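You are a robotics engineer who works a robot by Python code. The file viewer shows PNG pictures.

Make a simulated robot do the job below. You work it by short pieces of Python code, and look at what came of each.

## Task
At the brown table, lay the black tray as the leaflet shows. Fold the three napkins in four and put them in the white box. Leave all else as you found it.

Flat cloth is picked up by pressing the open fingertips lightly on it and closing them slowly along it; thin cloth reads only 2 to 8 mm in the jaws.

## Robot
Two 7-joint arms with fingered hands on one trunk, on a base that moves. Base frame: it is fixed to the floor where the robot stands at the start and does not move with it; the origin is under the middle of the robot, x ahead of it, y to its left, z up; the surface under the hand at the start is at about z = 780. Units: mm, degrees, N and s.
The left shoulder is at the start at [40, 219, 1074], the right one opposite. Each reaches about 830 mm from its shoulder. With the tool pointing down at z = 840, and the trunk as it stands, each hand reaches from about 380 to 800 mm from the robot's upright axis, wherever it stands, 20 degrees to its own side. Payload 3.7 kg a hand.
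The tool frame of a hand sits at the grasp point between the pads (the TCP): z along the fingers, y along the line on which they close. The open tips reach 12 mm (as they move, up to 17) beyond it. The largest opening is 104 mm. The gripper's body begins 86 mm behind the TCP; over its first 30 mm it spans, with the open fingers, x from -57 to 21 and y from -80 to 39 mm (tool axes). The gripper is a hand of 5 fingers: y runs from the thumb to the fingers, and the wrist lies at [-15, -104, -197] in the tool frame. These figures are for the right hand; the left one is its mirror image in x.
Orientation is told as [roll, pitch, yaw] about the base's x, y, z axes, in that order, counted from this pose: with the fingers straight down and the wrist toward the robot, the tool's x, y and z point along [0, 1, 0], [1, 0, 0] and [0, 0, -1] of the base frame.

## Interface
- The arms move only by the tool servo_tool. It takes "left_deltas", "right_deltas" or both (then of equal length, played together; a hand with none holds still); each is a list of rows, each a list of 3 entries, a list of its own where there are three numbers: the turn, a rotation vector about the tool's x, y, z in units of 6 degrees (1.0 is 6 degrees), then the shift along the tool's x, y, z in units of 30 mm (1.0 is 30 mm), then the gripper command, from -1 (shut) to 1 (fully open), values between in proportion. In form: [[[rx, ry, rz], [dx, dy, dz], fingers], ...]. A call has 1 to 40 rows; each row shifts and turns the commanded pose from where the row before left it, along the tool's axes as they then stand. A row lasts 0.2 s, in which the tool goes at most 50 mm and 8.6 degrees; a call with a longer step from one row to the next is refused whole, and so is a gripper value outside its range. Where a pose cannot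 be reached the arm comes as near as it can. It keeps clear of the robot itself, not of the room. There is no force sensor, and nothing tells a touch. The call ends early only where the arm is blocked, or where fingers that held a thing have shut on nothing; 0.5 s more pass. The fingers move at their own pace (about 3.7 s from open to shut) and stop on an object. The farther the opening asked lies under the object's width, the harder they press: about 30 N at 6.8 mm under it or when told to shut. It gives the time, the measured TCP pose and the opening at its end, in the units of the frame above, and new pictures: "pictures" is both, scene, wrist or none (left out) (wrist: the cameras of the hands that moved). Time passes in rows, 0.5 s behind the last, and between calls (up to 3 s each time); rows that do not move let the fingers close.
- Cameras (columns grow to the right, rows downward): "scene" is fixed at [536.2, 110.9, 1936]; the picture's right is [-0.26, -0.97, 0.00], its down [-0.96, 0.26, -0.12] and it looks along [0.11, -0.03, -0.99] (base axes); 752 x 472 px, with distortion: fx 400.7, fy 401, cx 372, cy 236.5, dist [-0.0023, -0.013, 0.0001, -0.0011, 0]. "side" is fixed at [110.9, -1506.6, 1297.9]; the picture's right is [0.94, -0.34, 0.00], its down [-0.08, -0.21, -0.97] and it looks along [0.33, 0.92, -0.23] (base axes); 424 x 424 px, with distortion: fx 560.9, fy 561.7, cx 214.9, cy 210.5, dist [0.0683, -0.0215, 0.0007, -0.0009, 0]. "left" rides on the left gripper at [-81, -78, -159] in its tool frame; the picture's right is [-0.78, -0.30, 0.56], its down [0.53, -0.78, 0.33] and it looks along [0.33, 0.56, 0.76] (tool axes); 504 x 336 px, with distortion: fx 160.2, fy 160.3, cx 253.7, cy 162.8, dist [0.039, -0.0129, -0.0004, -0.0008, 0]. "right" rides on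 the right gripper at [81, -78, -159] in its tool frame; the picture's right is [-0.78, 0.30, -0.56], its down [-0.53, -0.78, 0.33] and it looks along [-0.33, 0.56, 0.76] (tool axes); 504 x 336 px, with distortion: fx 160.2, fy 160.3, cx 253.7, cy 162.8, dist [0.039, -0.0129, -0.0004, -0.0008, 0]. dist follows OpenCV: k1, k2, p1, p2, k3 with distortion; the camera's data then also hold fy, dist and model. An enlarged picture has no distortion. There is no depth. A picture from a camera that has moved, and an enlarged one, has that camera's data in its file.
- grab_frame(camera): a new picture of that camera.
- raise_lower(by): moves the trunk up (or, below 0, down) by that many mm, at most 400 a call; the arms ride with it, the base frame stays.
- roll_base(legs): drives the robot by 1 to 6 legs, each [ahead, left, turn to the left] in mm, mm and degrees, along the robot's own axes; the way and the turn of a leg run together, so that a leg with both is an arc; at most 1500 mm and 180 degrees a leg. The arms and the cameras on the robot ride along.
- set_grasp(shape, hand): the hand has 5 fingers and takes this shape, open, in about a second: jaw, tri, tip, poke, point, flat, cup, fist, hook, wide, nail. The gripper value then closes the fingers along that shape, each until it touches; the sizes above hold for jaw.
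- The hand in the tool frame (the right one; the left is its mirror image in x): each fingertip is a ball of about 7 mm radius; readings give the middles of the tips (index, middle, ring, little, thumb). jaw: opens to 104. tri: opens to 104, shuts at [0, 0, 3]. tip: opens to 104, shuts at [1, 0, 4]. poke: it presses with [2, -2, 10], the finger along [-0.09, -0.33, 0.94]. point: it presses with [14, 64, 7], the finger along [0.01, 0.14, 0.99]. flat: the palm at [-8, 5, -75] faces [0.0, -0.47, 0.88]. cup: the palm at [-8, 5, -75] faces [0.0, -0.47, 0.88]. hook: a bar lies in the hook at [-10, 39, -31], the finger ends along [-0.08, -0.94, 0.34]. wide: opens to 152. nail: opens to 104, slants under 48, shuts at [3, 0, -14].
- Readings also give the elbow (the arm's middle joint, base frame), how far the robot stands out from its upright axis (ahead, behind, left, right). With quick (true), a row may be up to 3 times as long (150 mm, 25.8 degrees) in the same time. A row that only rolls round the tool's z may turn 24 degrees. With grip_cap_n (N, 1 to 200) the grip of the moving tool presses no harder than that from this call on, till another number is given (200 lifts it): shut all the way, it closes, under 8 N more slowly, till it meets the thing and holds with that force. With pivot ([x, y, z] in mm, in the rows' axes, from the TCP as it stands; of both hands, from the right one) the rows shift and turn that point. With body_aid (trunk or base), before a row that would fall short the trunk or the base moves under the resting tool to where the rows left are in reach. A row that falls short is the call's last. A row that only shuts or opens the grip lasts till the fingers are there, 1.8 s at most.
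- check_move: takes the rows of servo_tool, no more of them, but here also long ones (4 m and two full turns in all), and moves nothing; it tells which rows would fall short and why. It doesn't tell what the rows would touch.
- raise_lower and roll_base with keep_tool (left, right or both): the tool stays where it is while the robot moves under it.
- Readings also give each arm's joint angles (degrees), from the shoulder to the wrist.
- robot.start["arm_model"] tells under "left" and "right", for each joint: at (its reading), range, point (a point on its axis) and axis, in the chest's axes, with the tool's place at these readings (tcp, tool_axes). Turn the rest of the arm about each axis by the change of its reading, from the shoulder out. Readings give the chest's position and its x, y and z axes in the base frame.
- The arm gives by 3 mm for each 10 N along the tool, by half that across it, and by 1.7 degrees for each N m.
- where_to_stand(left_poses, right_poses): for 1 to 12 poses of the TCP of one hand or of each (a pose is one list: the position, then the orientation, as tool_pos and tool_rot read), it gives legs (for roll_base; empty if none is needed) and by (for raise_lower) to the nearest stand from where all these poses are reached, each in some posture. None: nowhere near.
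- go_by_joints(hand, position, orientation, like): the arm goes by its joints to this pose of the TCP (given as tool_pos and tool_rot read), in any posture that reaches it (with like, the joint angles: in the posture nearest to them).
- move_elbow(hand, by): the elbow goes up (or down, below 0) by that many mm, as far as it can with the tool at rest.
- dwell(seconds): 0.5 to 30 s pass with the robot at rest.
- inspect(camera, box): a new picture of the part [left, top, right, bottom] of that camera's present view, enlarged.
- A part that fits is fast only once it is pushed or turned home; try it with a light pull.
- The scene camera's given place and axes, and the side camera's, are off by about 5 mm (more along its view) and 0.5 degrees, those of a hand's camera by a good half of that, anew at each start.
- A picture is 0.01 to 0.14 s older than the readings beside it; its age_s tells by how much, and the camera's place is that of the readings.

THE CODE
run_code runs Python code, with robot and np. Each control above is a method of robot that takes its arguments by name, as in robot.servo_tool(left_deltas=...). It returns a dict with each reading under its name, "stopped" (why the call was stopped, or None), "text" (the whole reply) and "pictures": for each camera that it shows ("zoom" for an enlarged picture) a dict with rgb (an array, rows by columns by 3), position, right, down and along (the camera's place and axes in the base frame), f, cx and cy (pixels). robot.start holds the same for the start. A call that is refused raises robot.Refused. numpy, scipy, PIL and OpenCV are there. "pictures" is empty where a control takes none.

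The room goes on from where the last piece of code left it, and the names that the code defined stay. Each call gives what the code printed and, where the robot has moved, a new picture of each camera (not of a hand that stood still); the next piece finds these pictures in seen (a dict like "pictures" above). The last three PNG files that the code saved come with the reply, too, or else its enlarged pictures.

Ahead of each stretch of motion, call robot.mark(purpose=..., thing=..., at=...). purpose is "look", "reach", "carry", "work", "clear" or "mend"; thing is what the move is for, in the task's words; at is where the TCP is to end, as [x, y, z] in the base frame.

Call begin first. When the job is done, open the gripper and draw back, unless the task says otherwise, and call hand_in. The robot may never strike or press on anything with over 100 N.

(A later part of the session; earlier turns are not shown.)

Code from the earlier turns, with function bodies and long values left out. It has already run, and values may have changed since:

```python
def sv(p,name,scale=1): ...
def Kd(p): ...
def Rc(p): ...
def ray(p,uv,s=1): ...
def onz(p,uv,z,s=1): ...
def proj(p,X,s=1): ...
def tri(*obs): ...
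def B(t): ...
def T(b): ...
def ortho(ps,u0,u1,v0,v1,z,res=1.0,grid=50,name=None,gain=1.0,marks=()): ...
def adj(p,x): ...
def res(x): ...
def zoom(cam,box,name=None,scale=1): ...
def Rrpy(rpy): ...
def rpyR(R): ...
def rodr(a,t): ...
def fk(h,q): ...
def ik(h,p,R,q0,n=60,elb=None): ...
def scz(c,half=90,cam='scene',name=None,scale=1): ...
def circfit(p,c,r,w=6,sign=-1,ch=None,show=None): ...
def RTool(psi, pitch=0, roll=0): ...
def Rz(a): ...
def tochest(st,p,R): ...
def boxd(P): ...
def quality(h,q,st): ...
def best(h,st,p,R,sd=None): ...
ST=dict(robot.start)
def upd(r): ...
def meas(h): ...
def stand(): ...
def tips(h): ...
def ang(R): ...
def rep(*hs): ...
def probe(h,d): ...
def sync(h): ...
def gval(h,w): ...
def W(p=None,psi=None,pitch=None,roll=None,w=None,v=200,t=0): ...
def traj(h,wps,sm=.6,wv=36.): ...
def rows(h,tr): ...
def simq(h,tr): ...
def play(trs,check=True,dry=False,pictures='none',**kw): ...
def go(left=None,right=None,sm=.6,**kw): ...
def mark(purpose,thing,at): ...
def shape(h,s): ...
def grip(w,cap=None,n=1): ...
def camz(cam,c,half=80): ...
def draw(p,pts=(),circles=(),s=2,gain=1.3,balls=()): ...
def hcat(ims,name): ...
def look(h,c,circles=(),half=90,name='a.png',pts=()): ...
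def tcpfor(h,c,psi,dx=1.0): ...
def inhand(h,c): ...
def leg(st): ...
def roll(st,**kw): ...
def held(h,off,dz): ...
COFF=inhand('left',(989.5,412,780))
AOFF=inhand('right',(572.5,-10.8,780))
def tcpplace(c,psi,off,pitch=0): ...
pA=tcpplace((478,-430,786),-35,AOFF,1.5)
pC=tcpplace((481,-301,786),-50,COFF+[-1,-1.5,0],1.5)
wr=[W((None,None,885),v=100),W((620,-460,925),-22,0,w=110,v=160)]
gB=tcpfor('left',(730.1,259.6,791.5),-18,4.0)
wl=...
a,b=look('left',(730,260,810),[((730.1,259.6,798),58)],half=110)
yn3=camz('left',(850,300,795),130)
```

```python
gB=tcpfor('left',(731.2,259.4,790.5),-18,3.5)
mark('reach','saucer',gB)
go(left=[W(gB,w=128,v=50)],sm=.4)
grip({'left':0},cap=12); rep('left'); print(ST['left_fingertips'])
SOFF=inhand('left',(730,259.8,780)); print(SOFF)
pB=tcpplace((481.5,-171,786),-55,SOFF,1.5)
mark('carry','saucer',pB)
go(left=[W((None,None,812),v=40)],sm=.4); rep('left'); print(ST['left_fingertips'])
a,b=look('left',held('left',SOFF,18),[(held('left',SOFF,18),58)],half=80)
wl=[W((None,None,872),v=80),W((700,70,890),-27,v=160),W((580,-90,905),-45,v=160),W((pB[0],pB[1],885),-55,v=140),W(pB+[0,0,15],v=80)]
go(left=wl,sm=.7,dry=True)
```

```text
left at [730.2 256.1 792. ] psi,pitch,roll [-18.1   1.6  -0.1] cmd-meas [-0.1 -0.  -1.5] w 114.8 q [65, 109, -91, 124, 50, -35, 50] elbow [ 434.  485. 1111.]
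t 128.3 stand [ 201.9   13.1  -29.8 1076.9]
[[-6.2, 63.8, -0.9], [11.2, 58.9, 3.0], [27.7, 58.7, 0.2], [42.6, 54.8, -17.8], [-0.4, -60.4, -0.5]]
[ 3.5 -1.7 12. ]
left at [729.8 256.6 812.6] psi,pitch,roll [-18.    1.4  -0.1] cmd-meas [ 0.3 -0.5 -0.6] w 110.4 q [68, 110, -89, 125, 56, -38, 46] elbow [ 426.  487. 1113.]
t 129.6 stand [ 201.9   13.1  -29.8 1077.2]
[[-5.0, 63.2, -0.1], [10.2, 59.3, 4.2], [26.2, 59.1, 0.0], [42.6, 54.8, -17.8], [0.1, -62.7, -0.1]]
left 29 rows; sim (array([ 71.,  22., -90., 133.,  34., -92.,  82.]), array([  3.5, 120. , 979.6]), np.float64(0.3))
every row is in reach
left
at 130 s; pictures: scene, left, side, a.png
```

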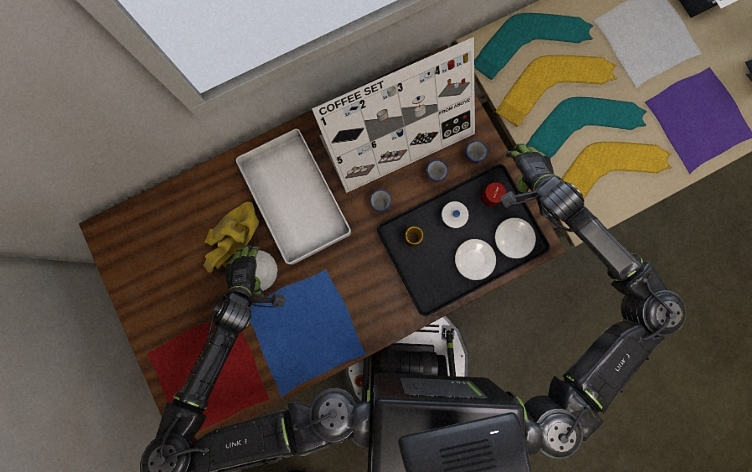

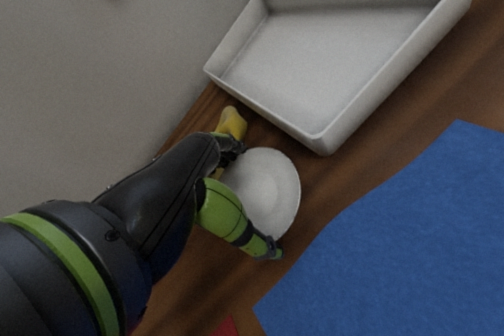

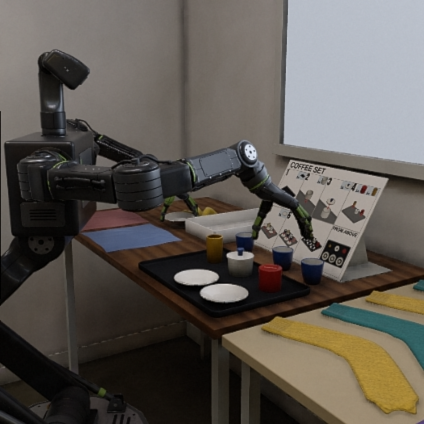

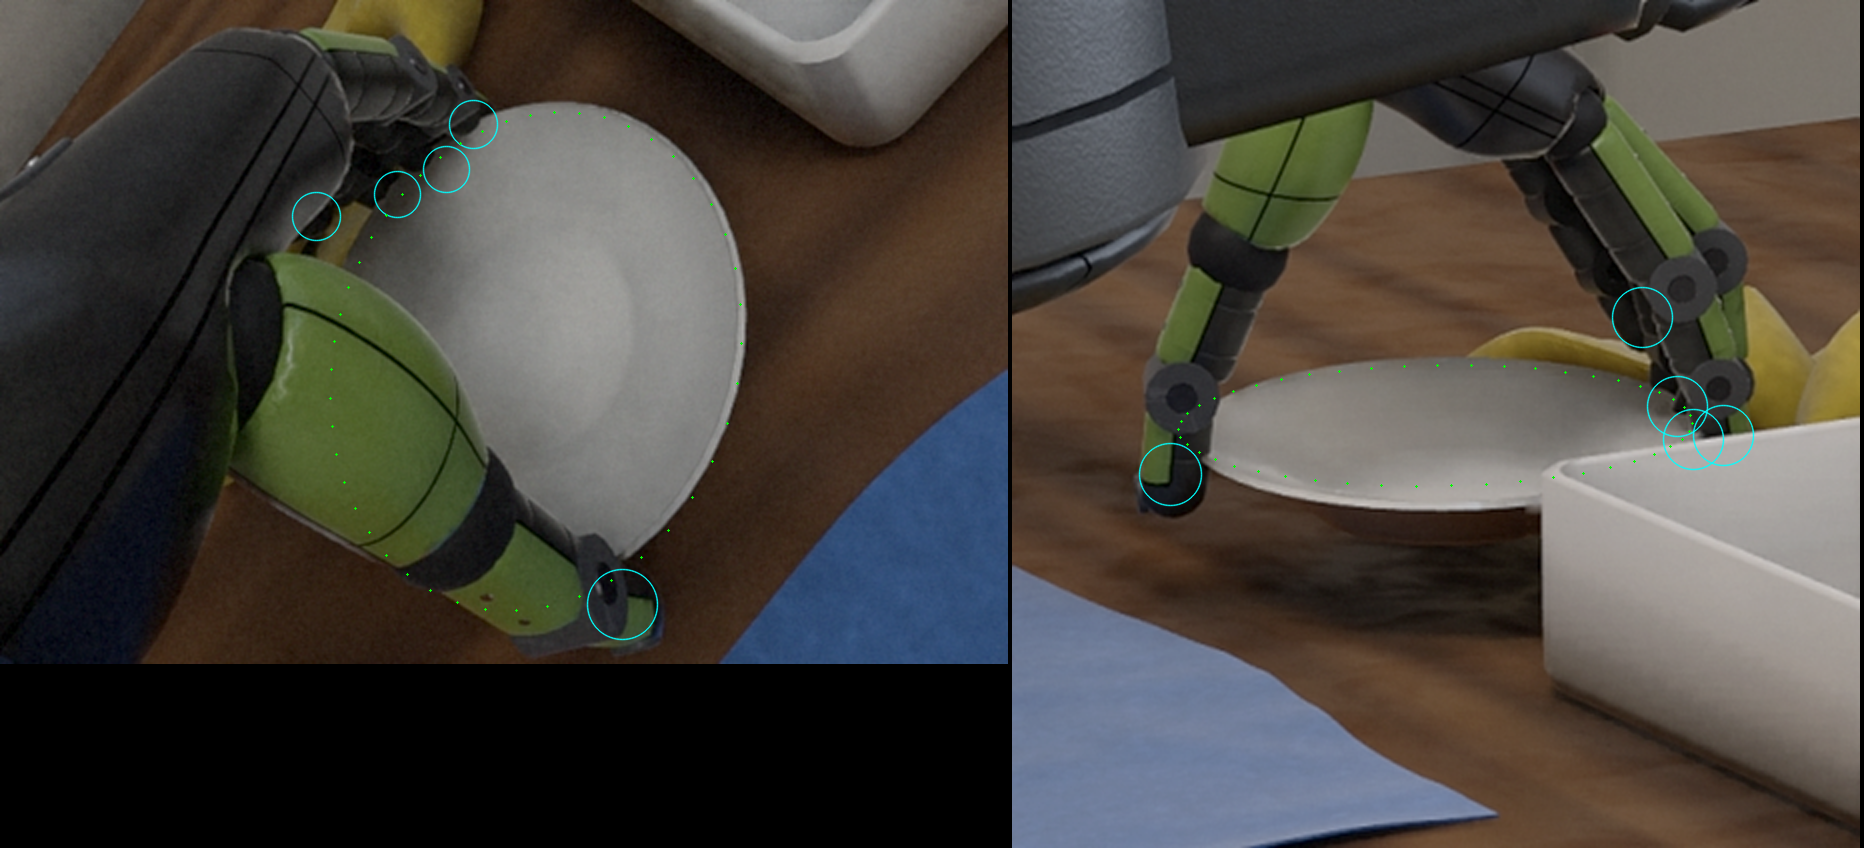

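```python
SOFF=SOFF+[0,2.5,0]; pB=tcpplace((481.5,-171,786),-55,SOFF,1.5)
wl=[W((None,None,872),v=80),W((700,70,890),-27,v=160),W((585,-95,905),-45,v=160),W((pB[0],pB[1],885),-55,v=140),W(pB+[0,0,16],v=80)]
go(left=wl,sm=.7); rep('left'); print(ST['left_fingertips'])
a,b=look('left',(480,-171,815),[((480,-171,820),58),((479.4,-300.2,804),58)],half=100)
```

```text
left at [ 477.3 -171.7  814.2] psi,pitch,roll [-55.    1.6  -0.1] cmd-meas [ 0.7 -0.3 -0.3] w 112.3 q [71, 22, -90, 135, 33, -94, 83] elbow [643. 124. 979.]
t 136.3 stand [ 201.9   13.   -29.8 1076.9]
[[-5.0, 63.2, -0.1], [10.2, 59.3, 4.2], [28.0, 60.0, 0.1], [42.6, 54.8, -17.8], [0.7, -61.1, 0.1]]
at 136 s; pictures: scene, left, side, a.png
```

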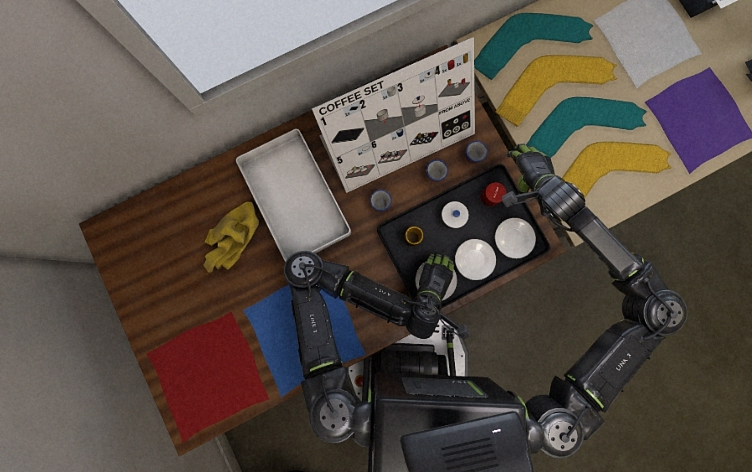

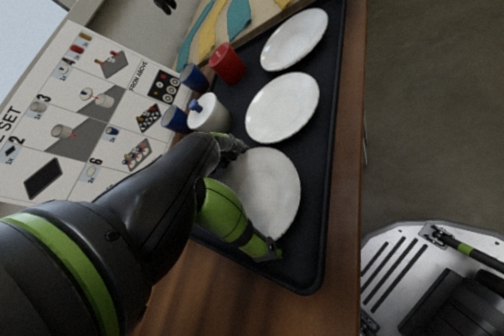

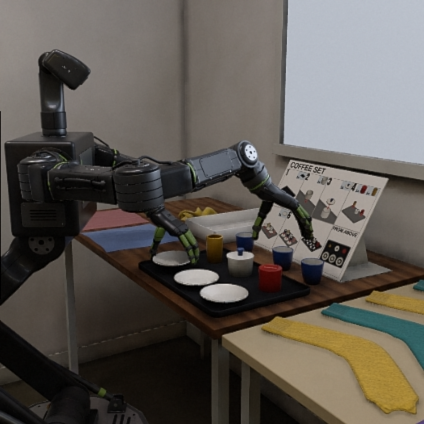

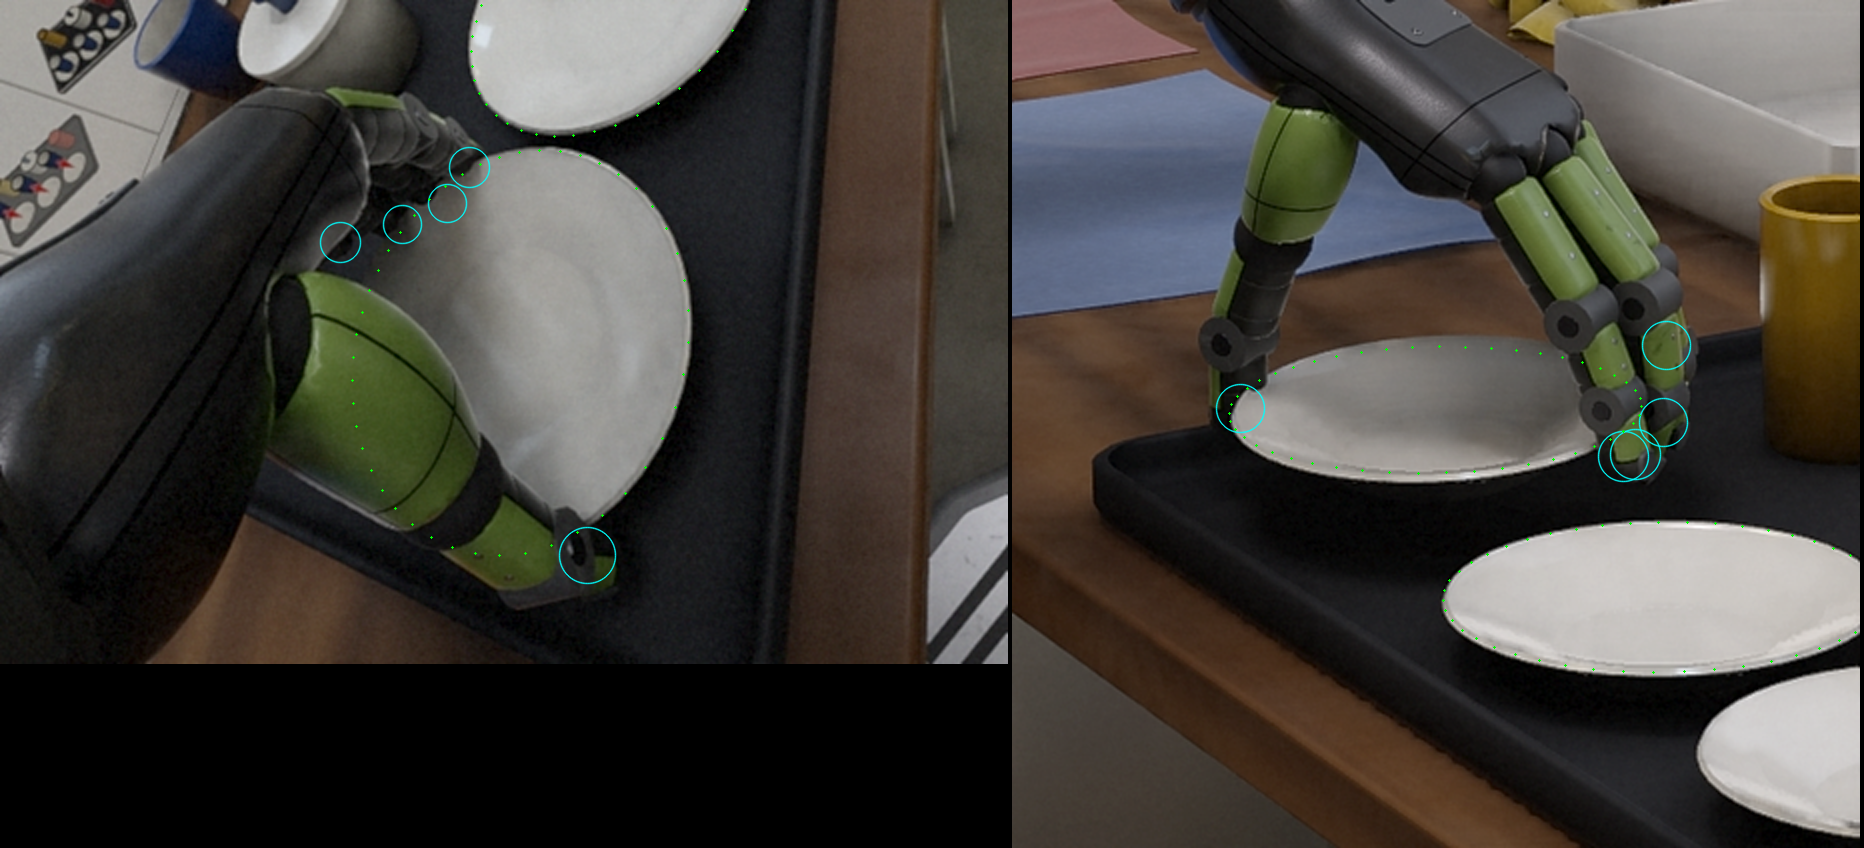

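```python
go(left=[W(pB+[0,0,-1.3],v=28)],sm=.4); rep('left')
mark('clear','saucer',(520,-170,915))
grip({'left':128})
go(left=[W((None,None,895),v=110),W((540,-160,925),-52,0,w=110,v=150)],sm=.5)
g1=tcpfor('left',(746.6,-137,826),-35,0.7); g3=tcpfor('right',(745.5,-442,821),-22,0.7)
mark('reach','blue cup',g3)
shape('left','tri'); shape('right','tri')
wl=[W((g1[0]-6,g1[1],915),-35,w=88,v=170),W((g1[0],g1[1],872),v=90)]
wr=[W((g3[0]-6,g3[1],910),-22,w=88,v=130),W((g3[0],g3[1],868),v=90)]
go(left=wl,right=wr,dry=True); go(left=wl,right=wr); rep()
a,b=look('left',(746,-137,850),[((746.6,-137,840),30)],half=80)
print(circfit(a,(746.6,-137,840),30,4,ch=[-1,0,1]))
a,b=look('right',(747,-444,850),[((747.2,-443.8,840),30)],half=80,name='b.png')
print(circfit(a,(746,-442,840),30,4,ch=[-1,0,1]))
SP=[circfit(scz((480,v,804)),(480,v,804),58,5) for v in (-171,-301,-431)]; print(SP)
```

```text
left at [ 477.6 -172.   797. ] psi,pitch,roll [-55.    1.6  -0.1] cmd-meas [ 0.4 -0.1 -0.4] w 112.3 q [70, 22, -93, 134, 31, -92, 84] elbow [641. 126. 972.]
t 137.8 stand [ 201.9   13.1  -29.8 1076.6]
left 12 rows; sim (array([ 76.,  40., -73., 103.,  51., -78.,  56.]), array([  14. ,  147.5, 1023.1]), np.float64(0.2))
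right 12 rows; sim (array([  88.,   19.,  -88.,   54., -112.,   58., -147.]), array([  24.8,  134.6, 1066.5]), np.float64(0.2))
every row is in reach
left 
left at [ 745.5 -137.3  872.2] psi,pitch,roll [-35.1  -0.2  -0.3] cmd-meas [ 0.7 -0.2 -0.2] w 89.1 q [76, 41, -72, 105, 51, -80, 57] elbow [ 656.  225. 1021.]
right at [ 746.6 -442.1  866.7] psi,pitch,roll [-22.   -0.   -0.3] cmd-meas [-0.9  0.7  1.3] w 88.3 q [88, 20, -88, 56, -112, 58, -146] elbow [ 349. -427. 1067.]
t 147.2 stand [ 201.9   13.1  -29.8 1076.9]
(array([ 746.3, -137.3,  840. ]), np.float64(60.8), 0.13)
(array([ 743.1, -440.9,  840. ]), np.float64(58.9), 0.1)
[(array([ 481.1, -171. ,  804. ]), np.float64(116.2), 0.07), (array([ 479.4, -300.3,  804. ]), np.float64(116.2), 0.05), (array([ 480.6, -430.8,  804. ]), np.float64(116.3), 0.06)]
at 147 s; pictures: scene, right, left, side, a.png, b.png
```

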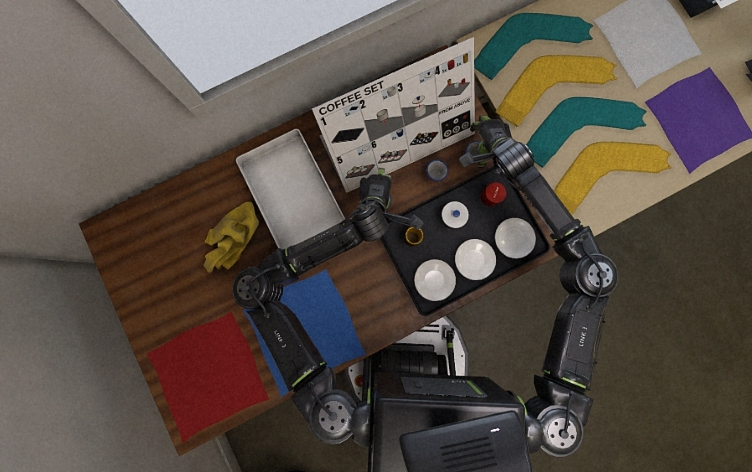

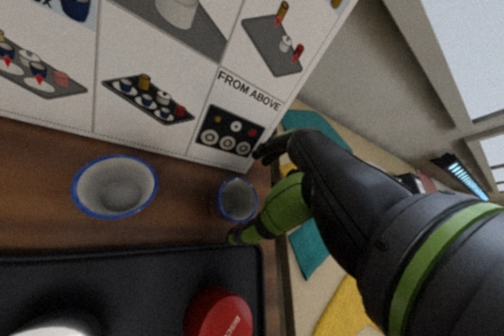

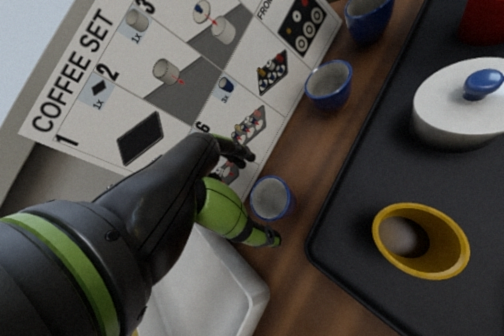

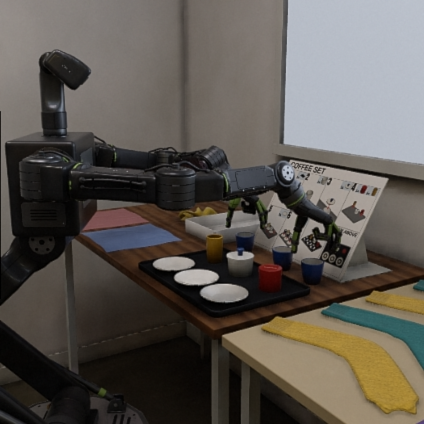

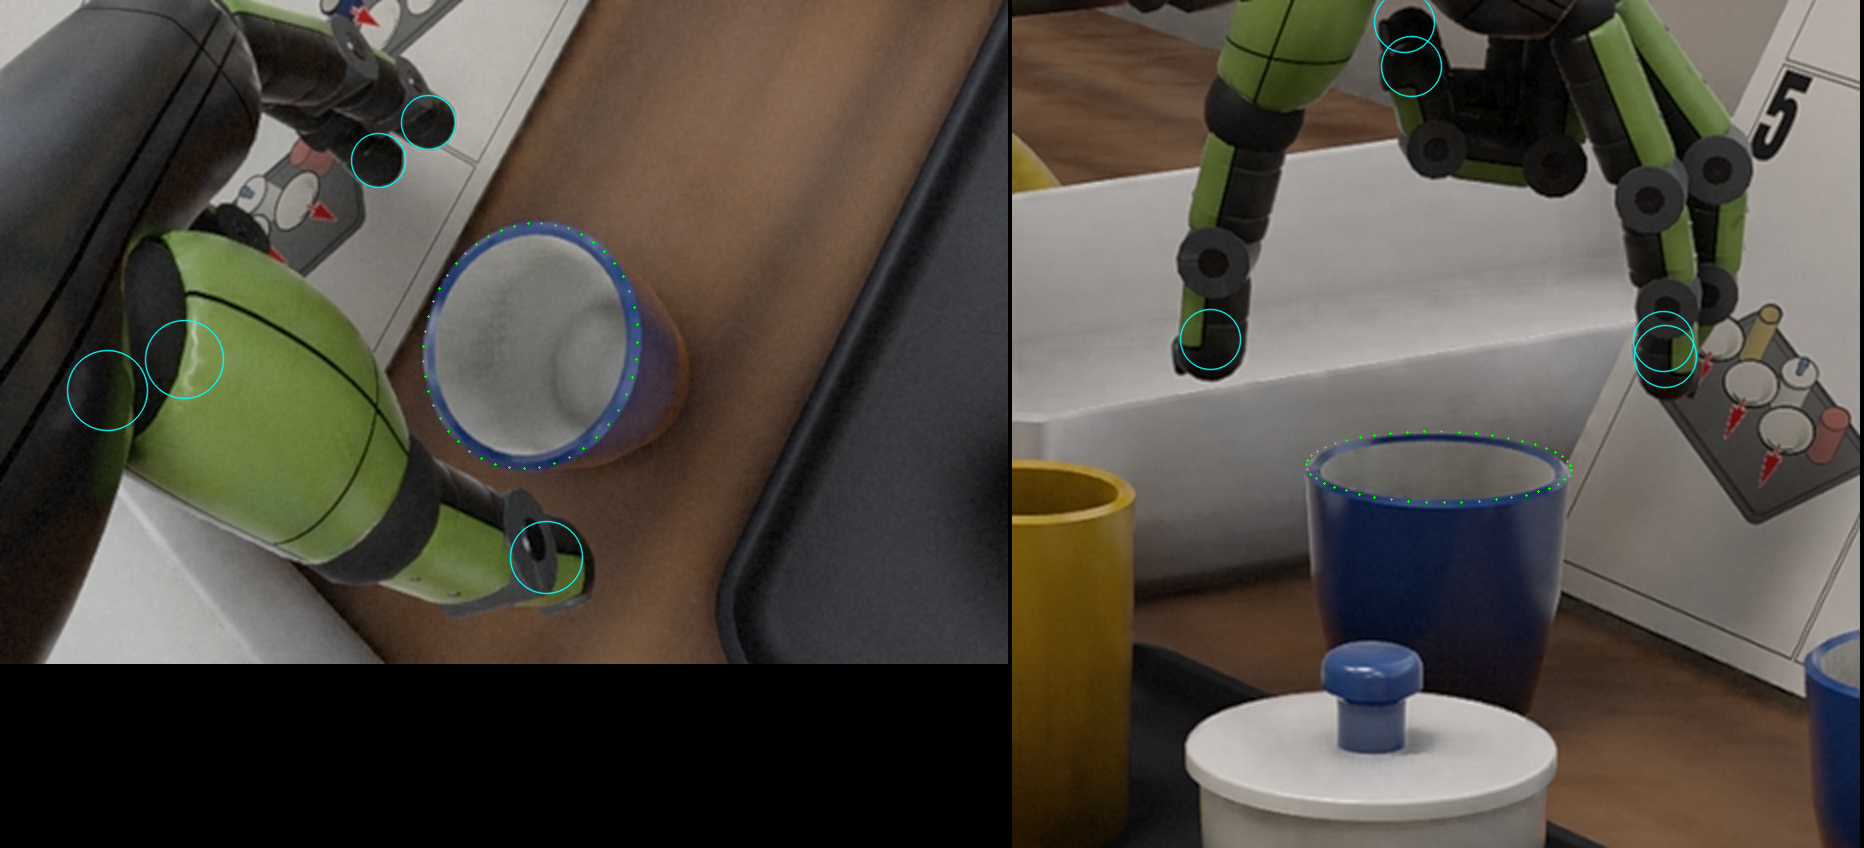

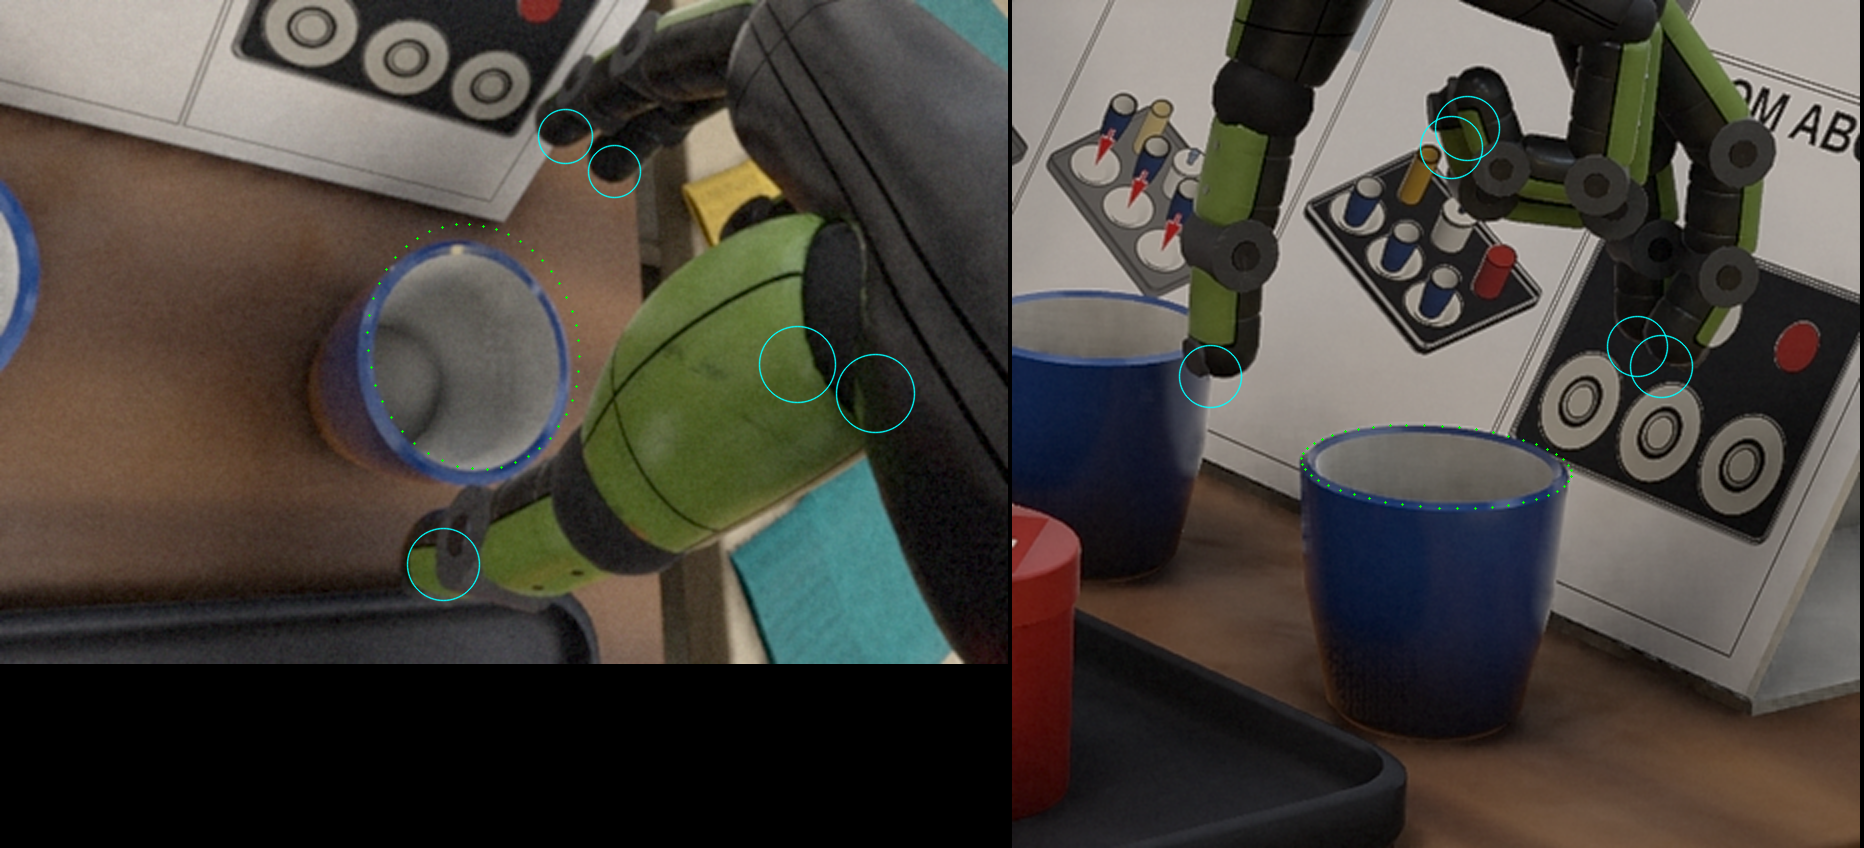

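```python
g1=tcpfor('left',(746.6,-137.2,827),-35,0.7); g3=tcpfor('right',(744.3,-441.5,818.5),-22,0.7)
mark('reach','blue cup',g3)
go(left=[W(g1,w=78,v=60)],right=[W(g3,w=78,v=60)],sm=.4)
grip({'left':0,'right':0},cap=11); rep(); print(ST['left_fingertips'],ST['right_fingertips'])
assert ST['left_grip_width']>40 and ST['right_grip_width']>40
p1=tcpfor('left',(482.3,-171,836.5),-55,0.7); p3=tcpfor('right',(478.6,-429.8,832),-25,0.7)
wl=[W((None,None,925),v=110),W((640,-150,945),-45,v=150),W((p1[0],p1[1],925),-55,v=150),W(p1+[0,0,11],v=80)]
wr=[W((None,None,905),v=110),W((640,-440,920),v=150),W((p3[0],p3[1],905),-25,v=150),W(p3+[0,0,11],v=80)]
mark('carry','blue cup',p3)
go(left=wl,right=wr,dry=True); go(left=wl,right=wr); rep()
a,b=look('left',(481,-171,825),[((481.1,-171,861.5),30),((481.1,-171,801.5),22)],half=70)
a,b=look('right',(481,-431,825),[((480.6,-430.8,861.5),30),((480.6,-430.8,801.5),22)],half=70,name='b.png')
```

```text
left at [ 745.6 -138.   827. ] psi,pitch,roll [-35.   -0.2  -0.3] cmd-meas [0.6 0.2 0. ] w 46.7 q [72, 41, -76, 104, 46, -75, 59] elbow [ 652.  228. 1004.]
right at [ 745.1 -441.   817.5] psi,pitch,roll [-22.   -0.   -0.3] cmd-meas [-0.6  0.2  1. ] w 44.6 q [84, 19, -90, 55, -115, 53, -144] elbow [ 348. -425. 1044.]
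t 151.6 stand [ 201.9   13.1  -29.8 1076.7]
[[-8.9, 28.7, 4.5], [8.6, 31.0, 3.8], [25.4, -7.4, -61.1], [35.4, -6.9, -67.7], [0.0, -32.3, 3.1]] [[8.5, 23.7, 3.9], [-7.6, 27.7, 3.9], [-24.9, -7.6, -60.2], [-35.6, -8.5, -65.7], [0.5, -36.0, 3.1]]
left 22 rows; sim (array([ 75.,  22., -85., 134.,  43., -94.,  81.]), array([   9.8,  124.5, 1003.9]), np.float64(0.2))
right 22 rows; sim (array([  85.,   67.,  -92.,  124., -127.,   65., -119.]), array([  20. ,  133.7, 1044. ]), np.float64(0.2))
every row is in reach
left 
left at [ 481.4 -171.6  847.4] psi,pitch,roll [-54.9  -0.1  -0.3] cmd-meas [0.3 0.2 0.1] w 46.7 q [76, 22, -86, 135, 43, -95, 82] elbow [ 650.  119. 1005.]
right at [ 479.3 -429.6  842.4] psi,pitch,roll [-25.1  -0.2   0.1] cmd-meas [-0.4  0.4  0.6] w 43.2 q [84, 67, -91, 124, -127, 65, -119] elbow [ 110. -516. 1062.]
t 156.9 stand [ 201.9   13.   -29.8 1077.3]
at 157 s; pictures: scene, right, left, side, a.png, b.png
```

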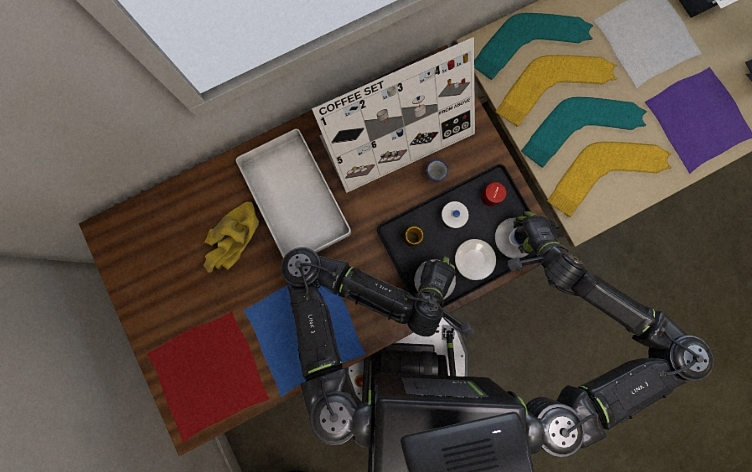

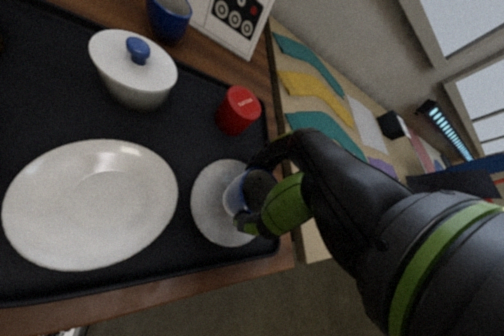

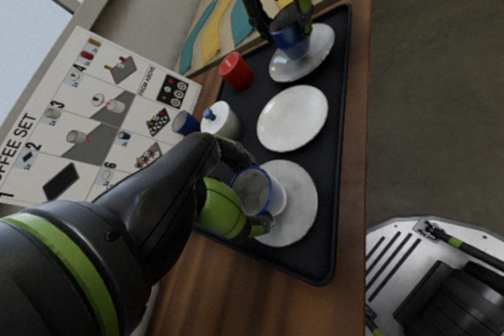

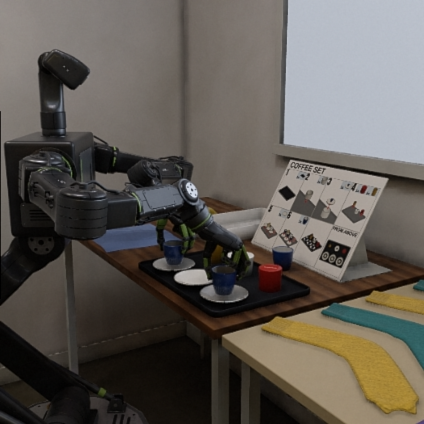

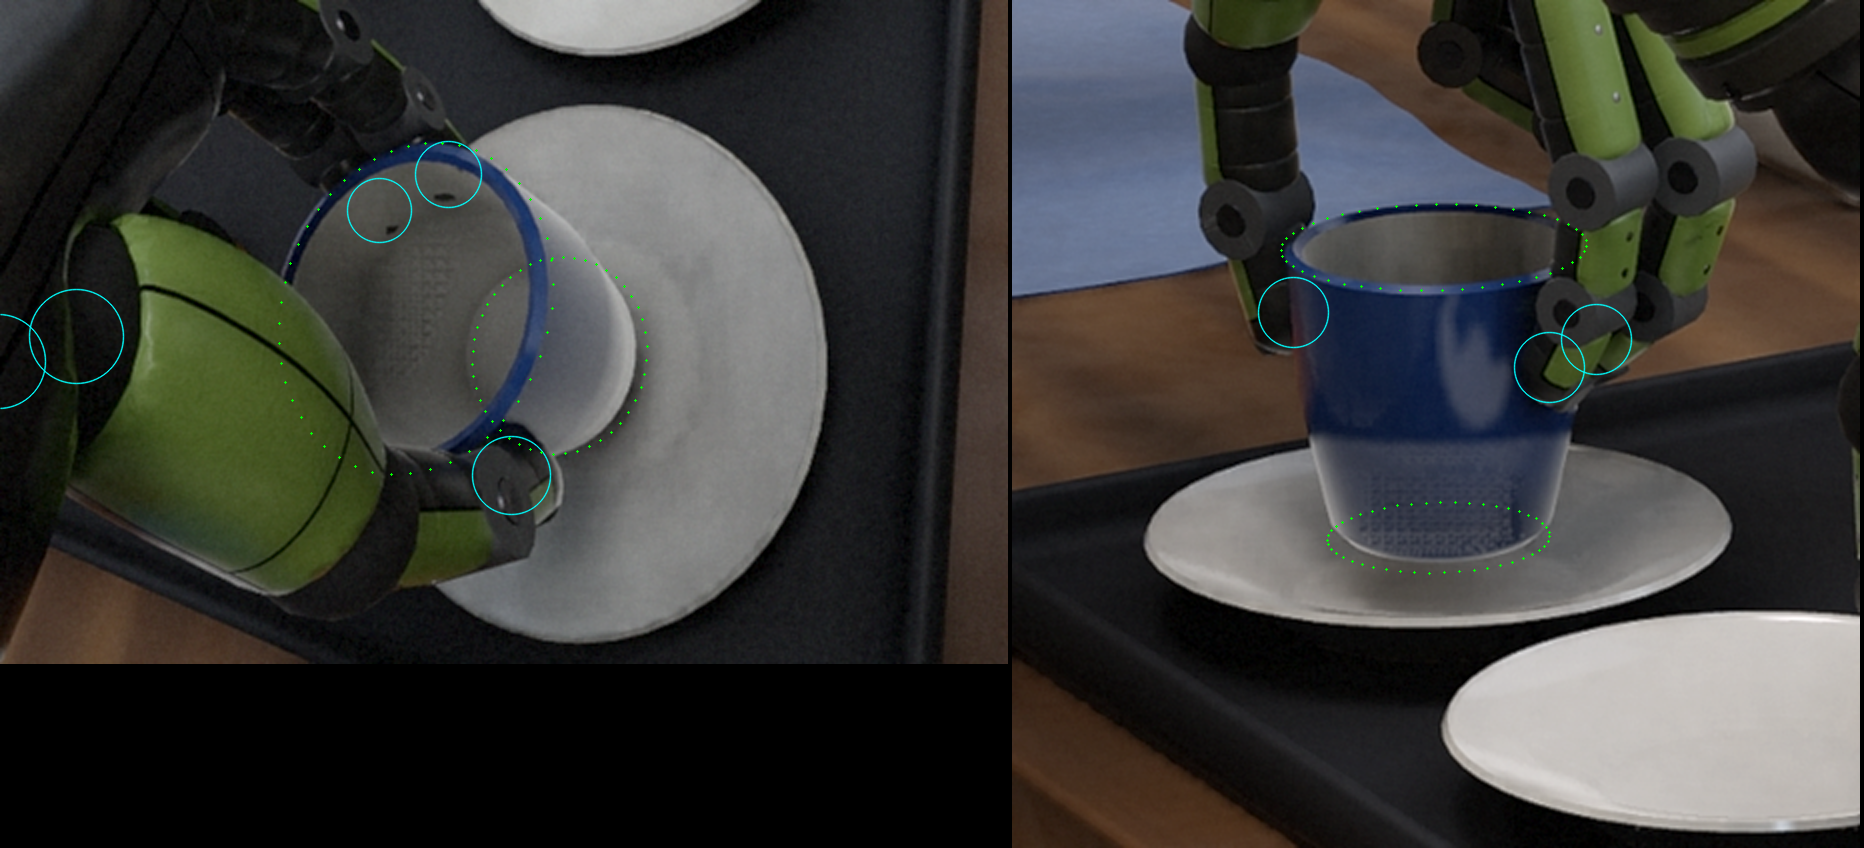

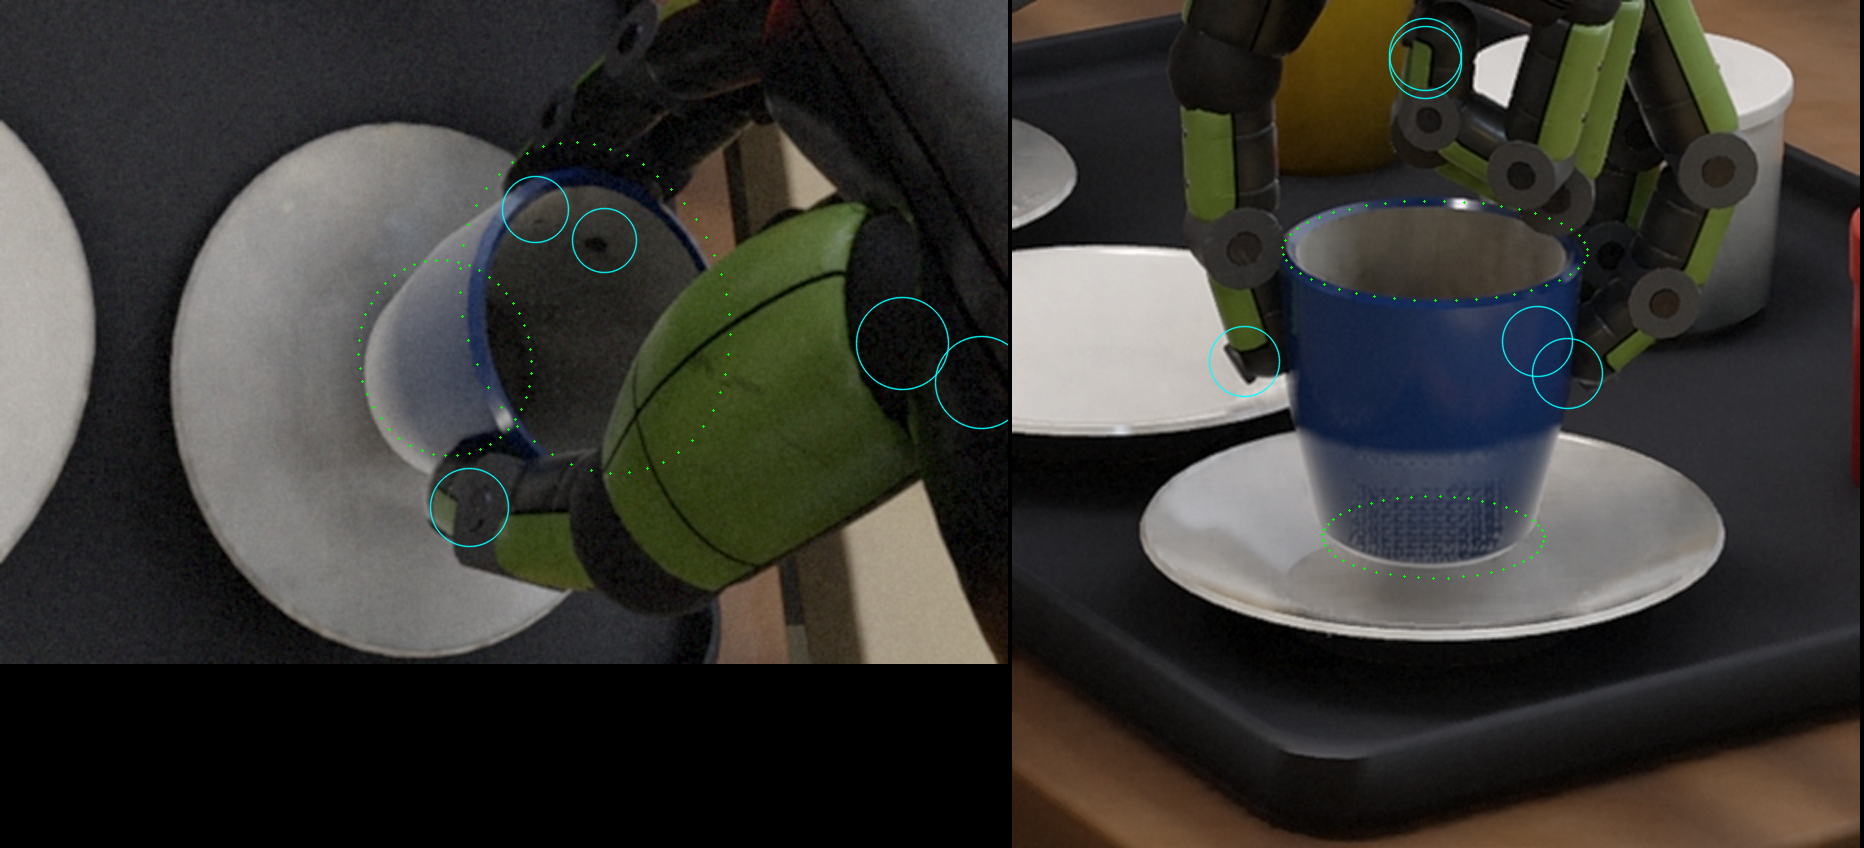

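```python
go(left=[W(p1+[-0.8,0,-1.5],v=25)],right=[W(p3+[0.8,0,-1.2],v=25)],sm=.4); rep()
a,b=look('left',(481,-171,820),[((481.1,-171,849),30)],half=70)
a,b=look('right',(481,-431,820),[((480.6,-430.8,849),30)],half=70,name='b.png')
```

```text
left at [ 480.3 -171.1  835.7] psi,pitch,roll [-55.   -0.1  -0.4] cmd-meas [ 0.6 -0.3 -0.7] w 46.7 q [75, 22, -87, 134, 41, -94, 82] elbow [648. 122. 996.]
right at [ 479.9 -429.3  830.8] psi,pitch,roll [-25.   -0.1   0.1] cmd-meas [-0.2  0.1 -0. ] w 43.2 q [86, 66, -94, 124, -128, 64, -118] elbow [ 112. -515. 1063.]
t 158.4 stand [ 201.9   13.1  -29.8 1074.8]
at 158 s; pictures: scene, right, left, side, a.png, b.png
```

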